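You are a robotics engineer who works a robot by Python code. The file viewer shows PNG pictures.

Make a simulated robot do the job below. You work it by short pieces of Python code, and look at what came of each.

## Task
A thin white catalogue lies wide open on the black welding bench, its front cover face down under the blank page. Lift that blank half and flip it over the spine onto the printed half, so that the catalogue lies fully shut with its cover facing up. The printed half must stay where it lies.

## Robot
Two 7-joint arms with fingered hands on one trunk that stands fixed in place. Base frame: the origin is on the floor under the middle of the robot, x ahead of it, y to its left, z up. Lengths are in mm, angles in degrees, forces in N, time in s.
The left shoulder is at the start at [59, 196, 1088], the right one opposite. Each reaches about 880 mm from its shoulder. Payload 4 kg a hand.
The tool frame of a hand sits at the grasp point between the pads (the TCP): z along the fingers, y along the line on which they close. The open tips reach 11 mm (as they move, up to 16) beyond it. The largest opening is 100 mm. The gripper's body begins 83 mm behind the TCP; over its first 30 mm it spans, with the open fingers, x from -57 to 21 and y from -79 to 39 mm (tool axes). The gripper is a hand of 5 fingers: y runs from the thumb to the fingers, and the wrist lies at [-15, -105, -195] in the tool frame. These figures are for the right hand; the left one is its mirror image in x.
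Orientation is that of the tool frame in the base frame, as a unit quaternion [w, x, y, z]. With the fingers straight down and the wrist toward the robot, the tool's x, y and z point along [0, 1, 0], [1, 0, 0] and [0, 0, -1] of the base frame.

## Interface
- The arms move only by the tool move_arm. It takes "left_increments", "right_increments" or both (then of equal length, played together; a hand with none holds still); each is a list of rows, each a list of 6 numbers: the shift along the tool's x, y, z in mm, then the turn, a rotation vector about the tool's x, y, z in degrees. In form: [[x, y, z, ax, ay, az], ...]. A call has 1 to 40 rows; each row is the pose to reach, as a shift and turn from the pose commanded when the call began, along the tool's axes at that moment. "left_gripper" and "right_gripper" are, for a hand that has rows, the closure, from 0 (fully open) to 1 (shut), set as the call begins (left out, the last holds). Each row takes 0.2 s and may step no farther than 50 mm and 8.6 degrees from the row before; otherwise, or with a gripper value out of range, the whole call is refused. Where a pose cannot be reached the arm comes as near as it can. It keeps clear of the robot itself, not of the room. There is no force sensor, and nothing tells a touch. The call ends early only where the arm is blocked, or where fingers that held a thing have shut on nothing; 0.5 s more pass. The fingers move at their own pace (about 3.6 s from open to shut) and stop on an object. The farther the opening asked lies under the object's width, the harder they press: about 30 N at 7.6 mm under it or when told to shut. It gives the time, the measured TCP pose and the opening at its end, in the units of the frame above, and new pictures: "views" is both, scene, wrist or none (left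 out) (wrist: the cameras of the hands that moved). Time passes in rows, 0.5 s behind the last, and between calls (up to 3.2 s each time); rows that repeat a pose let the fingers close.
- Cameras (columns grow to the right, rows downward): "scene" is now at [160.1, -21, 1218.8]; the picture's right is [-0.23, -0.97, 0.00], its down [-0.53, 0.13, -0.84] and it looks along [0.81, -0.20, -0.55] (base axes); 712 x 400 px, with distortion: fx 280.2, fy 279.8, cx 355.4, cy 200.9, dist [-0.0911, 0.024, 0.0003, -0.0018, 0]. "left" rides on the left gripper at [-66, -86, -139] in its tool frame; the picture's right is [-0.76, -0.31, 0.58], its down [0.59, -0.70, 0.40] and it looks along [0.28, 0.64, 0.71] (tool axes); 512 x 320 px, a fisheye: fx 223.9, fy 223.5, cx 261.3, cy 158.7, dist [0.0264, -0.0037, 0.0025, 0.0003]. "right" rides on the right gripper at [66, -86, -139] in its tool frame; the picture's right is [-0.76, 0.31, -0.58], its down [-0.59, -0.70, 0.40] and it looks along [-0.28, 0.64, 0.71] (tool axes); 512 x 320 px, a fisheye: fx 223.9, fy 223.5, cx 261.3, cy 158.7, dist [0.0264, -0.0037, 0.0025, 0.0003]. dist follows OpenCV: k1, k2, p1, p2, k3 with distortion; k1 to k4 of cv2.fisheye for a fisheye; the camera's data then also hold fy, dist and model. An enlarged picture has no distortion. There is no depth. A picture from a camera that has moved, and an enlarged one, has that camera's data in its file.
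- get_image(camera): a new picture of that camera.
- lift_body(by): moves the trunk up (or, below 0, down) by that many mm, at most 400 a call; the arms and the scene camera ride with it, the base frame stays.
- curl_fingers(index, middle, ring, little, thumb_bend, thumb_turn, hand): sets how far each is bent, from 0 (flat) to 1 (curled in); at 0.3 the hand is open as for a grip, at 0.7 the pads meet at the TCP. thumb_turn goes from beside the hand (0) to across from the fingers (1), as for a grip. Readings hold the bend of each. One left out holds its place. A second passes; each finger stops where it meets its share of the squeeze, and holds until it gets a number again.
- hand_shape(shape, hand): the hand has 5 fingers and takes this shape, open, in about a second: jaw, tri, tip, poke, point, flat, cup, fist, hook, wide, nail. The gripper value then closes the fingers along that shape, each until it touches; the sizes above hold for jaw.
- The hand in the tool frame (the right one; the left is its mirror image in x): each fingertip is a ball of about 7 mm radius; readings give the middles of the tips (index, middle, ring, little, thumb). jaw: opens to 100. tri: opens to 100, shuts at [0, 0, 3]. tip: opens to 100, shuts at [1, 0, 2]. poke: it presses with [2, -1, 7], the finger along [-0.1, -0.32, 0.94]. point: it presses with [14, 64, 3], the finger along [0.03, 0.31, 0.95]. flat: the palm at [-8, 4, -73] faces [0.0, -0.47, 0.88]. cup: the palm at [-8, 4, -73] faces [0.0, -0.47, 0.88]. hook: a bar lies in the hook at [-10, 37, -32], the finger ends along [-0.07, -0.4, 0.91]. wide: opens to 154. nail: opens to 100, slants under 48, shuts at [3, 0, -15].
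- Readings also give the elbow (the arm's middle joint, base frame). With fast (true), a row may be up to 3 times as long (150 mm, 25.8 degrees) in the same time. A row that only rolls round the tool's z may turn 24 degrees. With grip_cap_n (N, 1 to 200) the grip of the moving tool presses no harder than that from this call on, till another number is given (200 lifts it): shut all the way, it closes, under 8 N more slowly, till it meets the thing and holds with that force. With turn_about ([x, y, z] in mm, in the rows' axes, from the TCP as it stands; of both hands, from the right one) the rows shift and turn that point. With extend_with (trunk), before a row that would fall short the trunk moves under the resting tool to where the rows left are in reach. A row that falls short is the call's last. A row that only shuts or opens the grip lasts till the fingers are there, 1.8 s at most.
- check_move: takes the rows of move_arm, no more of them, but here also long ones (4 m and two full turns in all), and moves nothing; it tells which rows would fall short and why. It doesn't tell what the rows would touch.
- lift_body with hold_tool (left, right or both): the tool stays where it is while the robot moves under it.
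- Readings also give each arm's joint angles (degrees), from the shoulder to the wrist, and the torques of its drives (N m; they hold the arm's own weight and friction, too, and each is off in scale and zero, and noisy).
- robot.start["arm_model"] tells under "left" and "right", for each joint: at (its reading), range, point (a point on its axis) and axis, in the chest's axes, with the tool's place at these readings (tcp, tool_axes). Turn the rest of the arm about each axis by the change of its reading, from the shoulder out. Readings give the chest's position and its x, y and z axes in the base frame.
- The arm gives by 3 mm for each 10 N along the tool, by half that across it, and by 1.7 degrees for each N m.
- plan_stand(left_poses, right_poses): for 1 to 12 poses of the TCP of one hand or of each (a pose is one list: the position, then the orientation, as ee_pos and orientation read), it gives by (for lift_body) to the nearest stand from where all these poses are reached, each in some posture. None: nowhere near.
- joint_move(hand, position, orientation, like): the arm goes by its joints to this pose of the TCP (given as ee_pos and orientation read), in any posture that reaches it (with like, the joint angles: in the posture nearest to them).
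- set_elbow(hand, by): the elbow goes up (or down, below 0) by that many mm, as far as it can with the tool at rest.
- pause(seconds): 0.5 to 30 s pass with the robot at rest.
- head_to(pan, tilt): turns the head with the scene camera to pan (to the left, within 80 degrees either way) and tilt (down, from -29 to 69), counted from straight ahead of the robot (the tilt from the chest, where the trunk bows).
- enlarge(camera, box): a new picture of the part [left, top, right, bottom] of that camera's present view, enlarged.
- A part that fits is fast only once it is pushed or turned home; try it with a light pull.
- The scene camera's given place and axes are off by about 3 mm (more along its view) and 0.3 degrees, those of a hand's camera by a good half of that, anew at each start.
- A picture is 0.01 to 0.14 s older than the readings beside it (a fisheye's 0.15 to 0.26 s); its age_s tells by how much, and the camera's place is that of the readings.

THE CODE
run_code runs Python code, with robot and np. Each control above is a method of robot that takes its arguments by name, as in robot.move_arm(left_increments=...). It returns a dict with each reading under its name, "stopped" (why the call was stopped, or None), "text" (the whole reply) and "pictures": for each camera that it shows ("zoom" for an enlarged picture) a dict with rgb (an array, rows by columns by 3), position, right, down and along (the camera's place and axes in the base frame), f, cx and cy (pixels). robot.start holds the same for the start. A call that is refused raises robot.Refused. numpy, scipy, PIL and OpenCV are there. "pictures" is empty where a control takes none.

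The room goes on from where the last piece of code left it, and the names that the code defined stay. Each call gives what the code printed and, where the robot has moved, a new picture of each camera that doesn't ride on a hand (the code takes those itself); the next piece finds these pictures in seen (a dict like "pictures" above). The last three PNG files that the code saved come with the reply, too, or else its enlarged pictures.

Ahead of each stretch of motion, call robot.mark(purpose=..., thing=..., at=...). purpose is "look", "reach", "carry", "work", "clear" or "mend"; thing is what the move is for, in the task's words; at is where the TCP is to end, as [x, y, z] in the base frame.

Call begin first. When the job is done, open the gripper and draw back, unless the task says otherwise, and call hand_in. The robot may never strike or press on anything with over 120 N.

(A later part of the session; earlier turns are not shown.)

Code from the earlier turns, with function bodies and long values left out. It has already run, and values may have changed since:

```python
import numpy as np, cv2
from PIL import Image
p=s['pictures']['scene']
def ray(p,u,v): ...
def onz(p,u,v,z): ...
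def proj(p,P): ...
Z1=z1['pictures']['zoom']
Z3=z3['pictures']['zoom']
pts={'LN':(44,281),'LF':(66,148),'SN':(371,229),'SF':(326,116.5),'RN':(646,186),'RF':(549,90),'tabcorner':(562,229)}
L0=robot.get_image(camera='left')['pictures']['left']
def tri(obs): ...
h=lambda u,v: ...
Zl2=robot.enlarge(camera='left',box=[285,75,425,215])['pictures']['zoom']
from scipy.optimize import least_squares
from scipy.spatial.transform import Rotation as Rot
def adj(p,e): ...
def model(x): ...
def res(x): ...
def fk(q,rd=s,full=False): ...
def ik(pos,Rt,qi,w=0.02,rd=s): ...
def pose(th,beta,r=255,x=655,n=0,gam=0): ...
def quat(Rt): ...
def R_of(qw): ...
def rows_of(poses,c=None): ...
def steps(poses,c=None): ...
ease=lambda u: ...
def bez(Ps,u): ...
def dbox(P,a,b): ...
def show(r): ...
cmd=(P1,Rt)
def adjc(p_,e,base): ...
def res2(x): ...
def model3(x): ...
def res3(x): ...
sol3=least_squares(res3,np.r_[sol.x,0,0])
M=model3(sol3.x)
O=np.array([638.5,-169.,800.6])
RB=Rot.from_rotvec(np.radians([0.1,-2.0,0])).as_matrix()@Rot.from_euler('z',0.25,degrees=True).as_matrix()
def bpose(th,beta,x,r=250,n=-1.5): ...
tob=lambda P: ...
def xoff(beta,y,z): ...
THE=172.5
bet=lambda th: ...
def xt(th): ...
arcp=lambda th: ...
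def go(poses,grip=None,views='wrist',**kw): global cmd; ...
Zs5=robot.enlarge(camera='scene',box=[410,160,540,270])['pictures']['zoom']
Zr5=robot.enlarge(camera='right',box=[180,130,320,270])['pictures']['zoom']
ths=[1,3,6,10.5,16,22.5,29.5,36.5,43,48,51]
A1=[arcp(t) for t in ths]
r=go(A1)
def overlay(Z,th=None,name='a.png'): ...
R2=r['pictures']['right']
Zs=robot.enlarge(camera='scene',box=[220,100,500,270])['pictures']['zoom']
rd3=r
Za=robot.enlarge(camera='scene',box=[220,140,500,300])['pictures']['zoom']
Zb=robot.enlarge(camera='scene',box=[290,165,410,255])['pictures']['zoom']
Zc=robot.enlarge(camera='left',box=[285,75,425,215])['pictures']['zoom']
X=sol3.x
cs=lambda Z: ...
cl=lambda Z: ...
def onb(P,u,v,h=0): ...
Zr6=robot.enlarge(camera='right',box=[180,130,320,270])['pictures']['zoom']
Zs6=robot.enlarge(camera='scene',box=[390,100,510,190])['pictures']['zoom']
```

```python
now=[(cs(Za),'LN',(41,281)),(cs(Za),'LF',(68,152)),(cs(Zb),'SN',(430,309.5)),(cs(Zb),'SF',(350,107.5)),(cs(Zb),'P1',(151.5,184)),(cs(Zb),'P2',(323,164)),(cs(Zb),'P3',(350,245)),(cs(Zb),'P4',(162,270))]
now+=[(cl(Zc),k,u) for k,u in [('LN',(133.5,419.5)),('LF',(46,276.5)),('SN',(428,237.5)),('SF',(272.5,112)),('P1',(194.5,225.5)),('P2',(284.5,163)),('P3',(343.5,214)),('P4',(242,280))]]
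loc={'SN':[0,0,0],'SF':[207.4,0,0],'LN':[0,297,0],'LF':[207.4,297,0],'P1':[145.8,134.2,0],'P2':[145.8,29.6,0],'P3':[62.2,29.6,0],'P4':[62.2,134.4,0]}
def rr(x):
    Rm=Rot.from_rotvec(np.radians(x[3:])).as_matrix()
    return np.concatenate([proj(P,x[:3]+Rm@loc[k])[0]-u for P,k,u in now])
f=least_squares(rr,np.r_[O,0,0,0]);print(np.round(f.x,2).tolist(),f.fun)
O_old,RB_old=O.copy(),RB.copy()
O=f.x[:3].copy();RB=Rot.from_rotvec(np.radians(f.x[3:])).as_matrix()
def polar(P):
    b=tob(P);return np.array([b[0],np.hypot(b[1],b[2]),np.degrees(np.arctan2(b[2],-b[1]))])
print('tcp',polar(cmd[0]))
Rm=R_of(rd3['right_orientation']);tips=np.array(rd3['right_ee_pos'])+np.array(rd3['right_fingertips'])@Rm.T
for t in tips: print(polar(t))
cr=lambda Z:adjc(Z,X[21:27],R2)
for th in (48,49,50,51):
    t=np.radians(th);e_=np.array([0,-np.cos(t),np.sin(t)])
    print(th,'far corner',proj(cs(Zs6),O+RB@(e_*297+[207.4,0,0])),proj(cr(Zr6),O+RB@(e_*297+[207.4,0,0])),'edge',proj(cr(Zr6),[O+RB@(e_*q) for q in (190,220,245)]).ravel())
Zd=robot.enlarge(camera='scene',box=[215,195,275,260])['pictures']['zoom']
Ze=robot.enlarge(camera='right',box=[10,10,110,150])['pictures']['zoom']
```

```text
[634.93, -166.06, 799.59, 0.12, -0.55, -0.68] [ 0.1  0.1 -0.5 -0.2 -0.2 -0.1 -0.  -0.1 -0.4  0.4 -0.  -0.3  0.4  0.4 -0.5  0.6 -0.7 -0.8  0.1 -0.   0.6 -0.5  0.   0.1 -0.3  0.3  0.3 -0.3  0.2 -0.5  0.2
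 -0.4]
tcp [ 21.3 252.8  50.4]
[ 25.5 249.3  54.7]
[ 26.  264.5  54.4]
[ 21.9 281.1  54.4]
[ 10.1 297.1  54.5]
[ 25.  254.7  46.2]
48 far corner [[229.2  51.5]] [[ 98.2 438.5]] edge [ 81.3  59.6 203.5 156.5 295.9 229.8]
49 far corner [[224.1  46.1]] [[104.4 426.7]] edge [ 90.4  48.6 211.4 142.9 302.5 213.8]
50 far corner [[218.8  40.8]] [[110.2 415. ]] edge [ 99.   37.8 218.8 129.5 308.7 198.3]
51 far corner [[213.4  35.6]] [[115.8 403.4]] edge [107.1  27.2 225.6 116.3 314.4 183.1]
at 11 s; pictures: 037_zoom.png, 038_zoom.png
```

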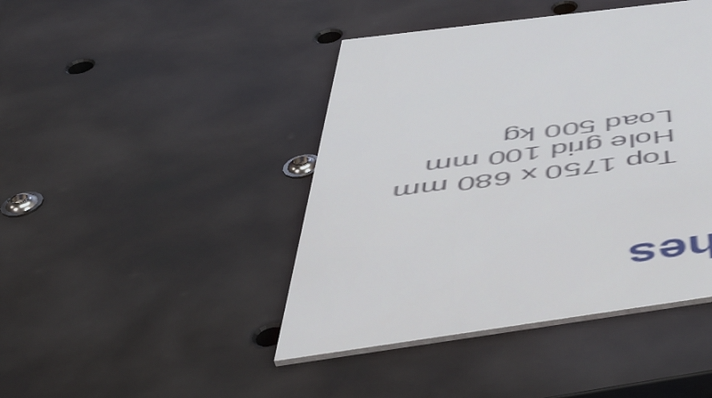

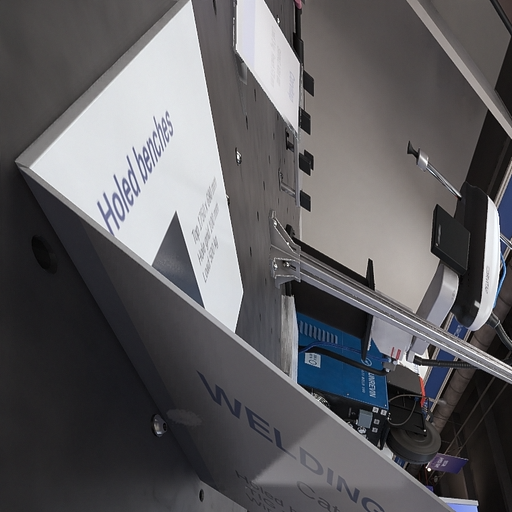

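```python
Pg=np.array([664.6,-417.6,799.9]);Rg=R_of([0.438,0.552,0.555,0.441])
def ontool(Z,u,v,xp):
    o,d=ray(Z,u,v);o=Rg.T@(o-Pg);d=Rg.T@d;return o+d*(xp-o[0])/d[0]
print('tips',proj(cs(Zs5),Pg+np.array(rd3['right_fingertips'])@Rg.T))
print('index pip',Rg.T@(tri([(cs(Zs5),(293,180)),(cr(Zr5),(342,67))])[0]-Pg))
for xp in (-4,0,4): print('middle pip',ontool(cs(Zs5),318,152,xp))
def xt(th):
    a=24.2+(th-50.75)/40-xoff(bet(th),-20,3);b=16-2.5*(th-90)/82.5-xoff(bet(th),18.3,4.4);w=ease(np.clip((th-70)/35,0,1));return (1-w)*a+w*b
arcp=lambda th:bpose(th,bet(th),xt(th),r=252.8)
print(arcp(50.75)[0]-cmd[0])
ths=[53,57.5,63.5,70.5,77.5,84,90,96,102.5,109.5,116.5,123.5,130.5,137.5,144.5,151,157,162,166,169,171,172]
A2=[arcp(t) for t in ths];print(steps(A2),[round(float(xt(t)),1) for t in ths])
P,Rt=A2[-1]
for nm,k in dict(index=[5.2,18.3,4.2],ring=[-26.7,19.2,.8],pip=[-10,48,-35],cam=[66,-86,-139],wrist=[-15,-105,-195]).items(): print(nm,P+Rt@k,tob(P+Rt@k))
print(robot.check_move(right_increments=rows_of(A2+[bpose(172.5,45,-10),bpose(172.5,45,-70,n=-70)]))['text'])
```

```text
tips [[276.7 166. ]
 [294.8 163.2]
 [318.1 160.7]
 [347.5 161.4]
 [280.1 211.8]]
index pip [ 15.9  22.8 -32.1]
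middle pip [ -4.   40.  -29.4]
middle pip [  0.   42.6 -34.9]
middle pip [  4.   45.1 -40.5]
[-0. -0. -0.]
(np.float64(30.886000923847746), np.float64(7.2877747035313485)) [21.1, 20.8, 20.3, 19.8, 18.7, 17.4, 16.5, 16.0, 16.0, 16.5, 16.9, 17.4, 17.8, 18.3, 18.7, 19.1, 19.5, 19.8, 20.0, 20.2, 20.3, 20.4]
index [651.   81.1 818.9] [ 13.4 247.4  18.7]
ring [648.  112.6 824.6] [ 10.  278.8  24.3]
pip [602.1  97.  818.7] [-35.8 262.7  18.9]
cam [590.6  -2.  975.5] [-44.6 163.9 176. ]
wrist [ 555.9   71.9 1033.8] [-79.6 237.5 234.4]
every row is in reach
right fingertips at the last pose, as now bent (base frame): [[557.0, 70.0, 885.0], [557.0, 86.0, 888.0], [554.0, 102.0, 891.0], [545.0, 117.0, 900.0], [582.0, 72.0, 913.0]]
at 11 s; pictures: scene
```

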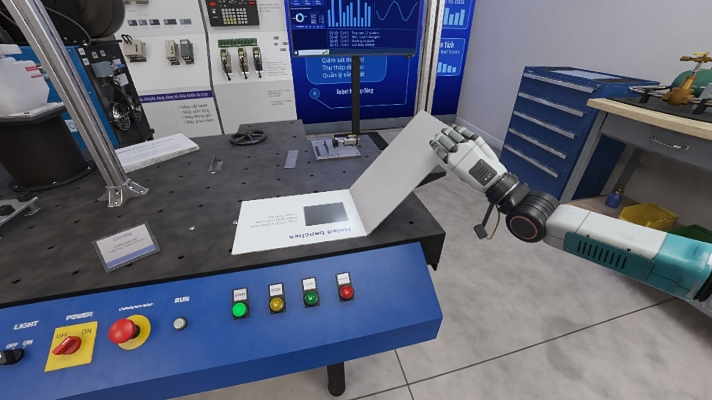

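```python
robot.mark(purpose='work',thing='blank half of the catalogue',at=[float(v) for v in A2[-1][0]])
r=go(A2);rd4=r
R3=r['pictures']['right'];Image.fromarray(R3['rgb']).resize((1024,640),Image.LANCZOS).save('r.png')
Zs=robot.enlarge(camera='scene',box=[200,160,400,290])['pictures']['zoom'];overlay(Zs)
Zc2=robot.enlarge(camera='left',box=[285,75,425,215])['pictures']['zoom'];Image.fromarray(Zc2['rgb']).save('b.png')
```

```text
stopped None
time_s 16.2
right_ee_pos [657.7, 85.0, 834.7]
right_orientation [0.373, -0.595, 0.65, -0.288]
right_gripper_width 23.2
right_bend [0.63, 0.61, 0.61, 0.6, 0.62, 1.0]
right_fingertips [[5.9, 18.0, 3.3], [-10.1, 18.1, 4.8], [-26.7, 19.2, 0.8], [-42.7, 20.7, -10.9], [0.0, -18.9, 2.9]]
right_joint angles [121.4, -7.7, -140.1, 73.3, -60.1, 37.3, 67.9]
right_joint torques [20.04, 4.42, 3.4, -5.45, -0.02, -0.29, 0.09]
right_elbow [376.3, -130.3, 1202.2]
chest position [40.7, 0.8, 1089.5]
err [-0.2  1.3 -2.3] [ 0.1 -0.2 -0.1]
at 16 s; pictures: scene, r.png, a.png, b.png
```

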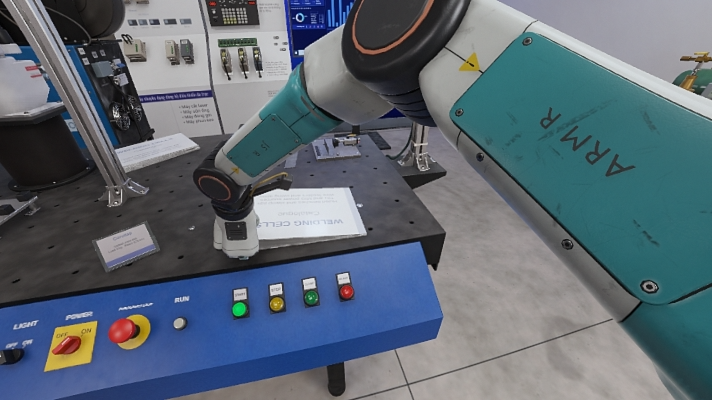

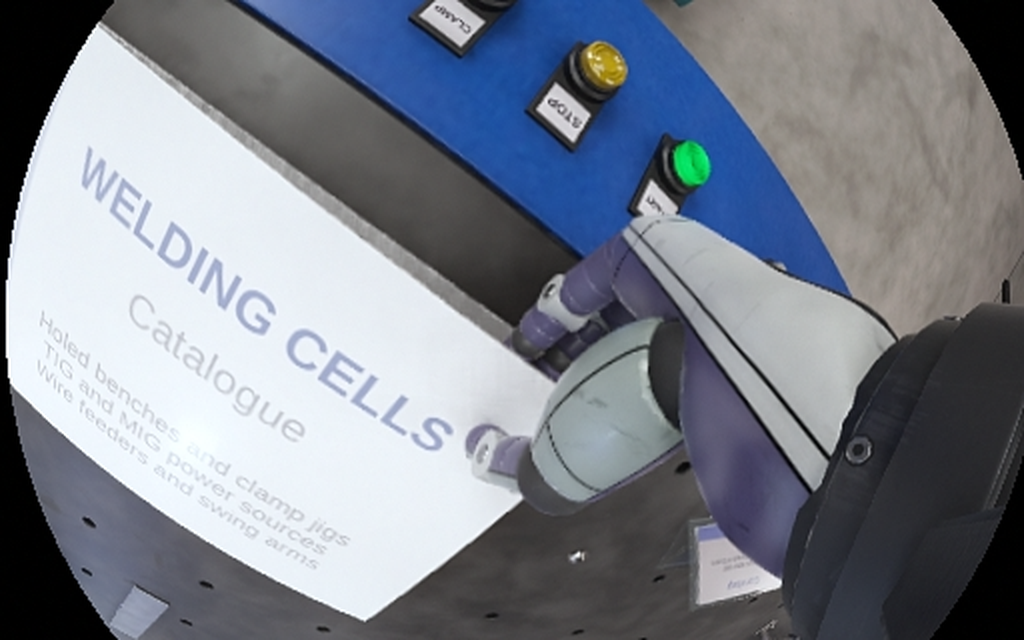

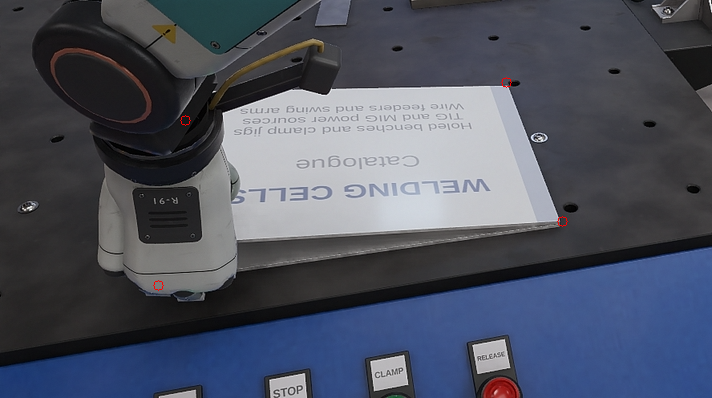

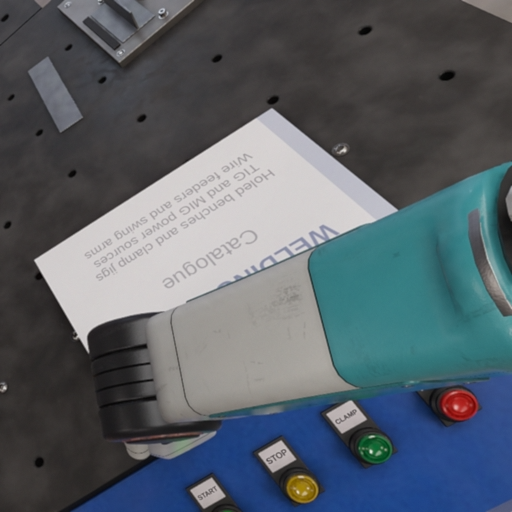

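```python
print('SN',onb(cs(Zs),558,227),'SF',onb(cs(Zs),510,86,3),onb(cl(Zc2),272,109,3))
tip0=tob(cmd[0]+cmd[1]@[0,18.2,4]);print(tip0)
xs=[12,8,2,-6,-16,-28,-42,-57,-71,-83,-92,-97,-99]
hs=[19.5,20,20,20,21,26,37,54,74,94,110,120,123]
ys=[0,0,0,0,0,-1,-4,-10,-18,-27,-35,-40,-42]
bs=[36,37.5,39,40,40,40,40,40,40,40,40,40,40]
A3=[]
for i,(x_,h_,y_,b_) in enumerate(zip(xs,hs,ys,bs)):
    t=.2*(i+1);fy=min(55,18.2+13.9*t);fz=4-4*((fy-18.2)/36.8)**2
    Rt=bpose(172,b_,0)[1]
    A3.append((O+RB@[x_,tip0[1]+y_,h_]-Rt@[0,fy,fz],Rt))
    print(A3[-1][0],'tip if fingers did not open',tob(A3[-1][0]+Rt@[0,18.2,4]))
print(steps(A3));print(robot.check_move(right_increments=rows_of(A3))['text'])
```

```text
SN [-1.1  2.6  0. ] SF [207.9  -3.2   3. ] [209.2  -0.9   3. ]
[ 13.2 252.5  19.6]
[658.6  83.4 838.9] tip if fingers did not open [ 13.7 252.2  21.7]
[656.9  83.2 841.3] tip if fingers did not open [ 11.5 251.9  24.3]
[653.2  83.  843. ] tip if fingers did not open [  7.4 251.6  26.3]
[647.5  82.8 844.8] tip if fingers did not open [  1.4 251.4  28.2]
[639.4  82.6 847.7] tip if fingers did not open [ -6.6 251.1  31.2]
[629.3  81.4 854.5] tip if fingers did not open [-16.6 249.8  38.1]
[617.2  78.3 867.3] tip if fingers did not open [-28.6 246.6  51.1]
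[604.   72.1 886.1] tip if fingers did not open [-41.6 240.3  69.9]
[591.8  64.  907.8] tip if fingers did not open [-53.5 232.   91.8]
[581.6  54.8 929.5] tip if fingers did not open [-63.4 222.8 113.6]
[574.4  46.6 947.2] tip if fingers did not open [-70.2 214.5 131.4]
[571.5  41.3 959. ] tip if fingers did not open [-73.  209.3 143.2]
[571.6  39.1 963.7] tip if fingers did not open [-72.8 207.  148. ]
(np.float64(26.233222472824924), np.float64(1.5000000000000022))
every row is in reach
right fingertips at the last pose, as now bent (base frame): [[562.0, 36.0, 947.0], [563.0, 52.0, 949.0], [561.0, 68.0, 952.0], [550.0, 83.0, 961.0], [586.0, 37.0, 976.0]]
at 16 s; pictures: scene
```

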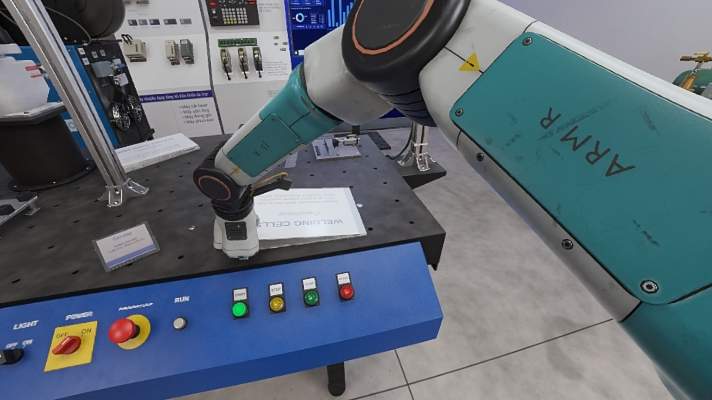

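```python
robot.mark(purpose='clear',thing='catalogue',at=[float(v) for v in A3[-1][0]])
r=go(A3,0.0);rd5=r
R4=r['pictures']['right'];Image.fromarray(R4['rgb']).resize((1024,640),Image.LANCZOS).save('r.png')
Zs=robot.enlarge(camera='scene',box=[210,170,390,275])['pictures']['zoom'];overlay(Zs)
Zc2=robot.enlarge(camera='left',box=[285,75,425,215])['pictures']['zoom'];Image.fromarray(Zc2['rgb']).save('b.png')
```

```text
stopped None
time_s 19.2
right_ee_pos [572.4, 40.6, 964.9]
right_orientation [0.344, -0.614, 0.662, -0.256]
right_gripper_width 99.9
right_bend [0.3, 0.3, 0.3, 0.3, 0.26, 0.98]
right_fingertips [[5.8, 55.0, 0.0], [-10.8, 57.9, 4.3], [-28.8, 57.3, -0.5], [-43.1, 54.2, -21.1], [-0.2, -58.5, 3.8]]
right_joint angles [127.0, 14.6, -113.6, 95.1, -73.3, 62.3, 76.3]
right_joint torques [17.4, 2.49, 5.64, -3.98, 0.0, -0.21, 0.17]
right_elbow [363.6, -254.4, 1245.5]
chest position [40.8, 0.6, 1092.4]
err [0.8 1.5 1.2] [0.  0.2 0.1]
at 19 s; pictures: scene, r.png, a.png, b.png
```

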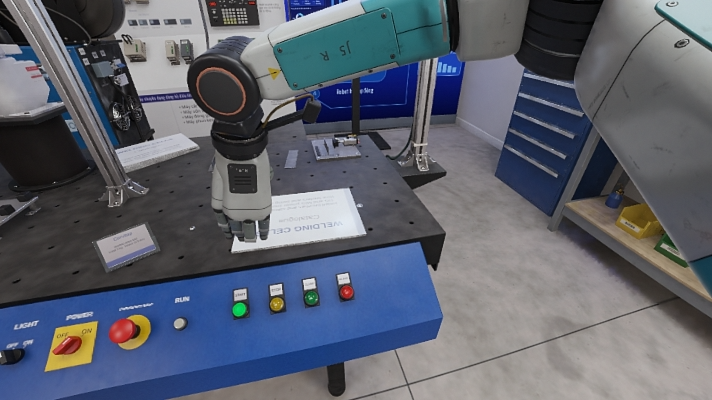

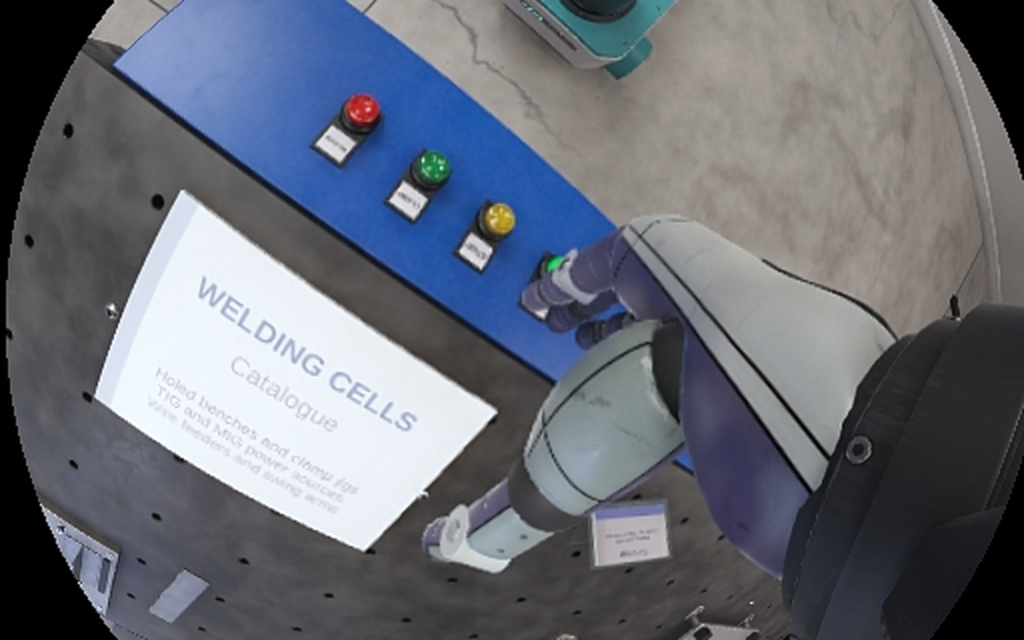

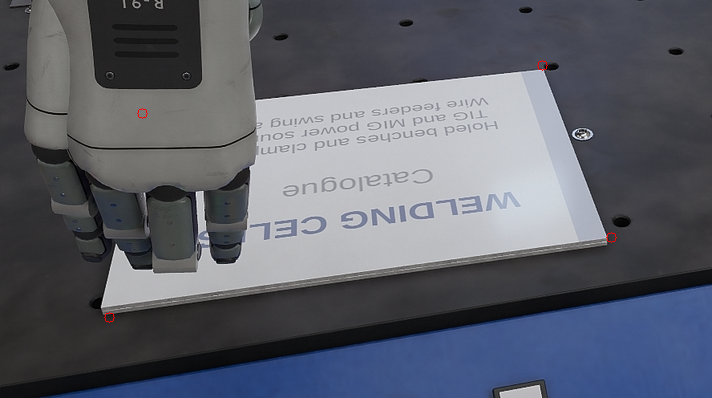

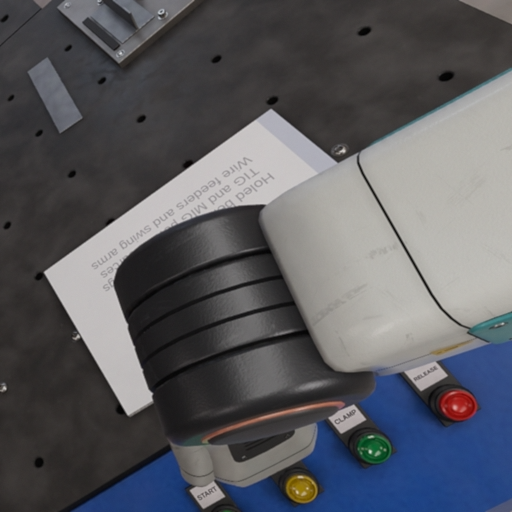

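```python
for k,Zn,u in [('LN',cs(Zs),(101,307)),('SN',cs(Zs),(607,238)),('SF',cs(Zs),(545,69)),('LN',cl(Zc2),(128,416)),('LF',cl(Zc2),(43,272)),('SF',cl(Zc2),(271,109))]:
    P=O+RB@onb(Zn,*u,3);print(k,P,'shift',(P-M[k])[:2])
e=robot.enlarge(camera='scene',box=[220,232,275,265])
```

```text
LN [643.7 132.5 803.3] shift [7.1 4.5]
SN [ 637.  -164.9  802.6] shift [-1.8  4.6]
SF [ 844.  -171.   804.6] shift [-2.1 -3. ]
LN [642.1 133.3 803.2] shift [5.4 5.3]
LF [851.7 128.6 805.2] shift [ 7.7 -0.9]
SF [ 844.5 -168.7  804.6] shift [-1.6 -0.6]
at 19 s; pictures: 051_zoom.png
```

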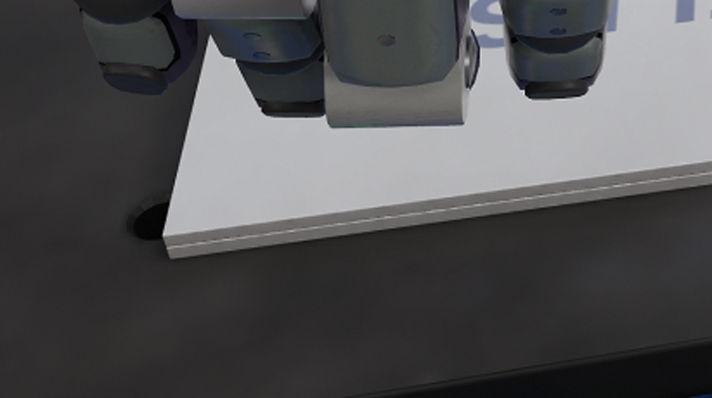

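Request:
hand_in()

```text
Handed in.
```

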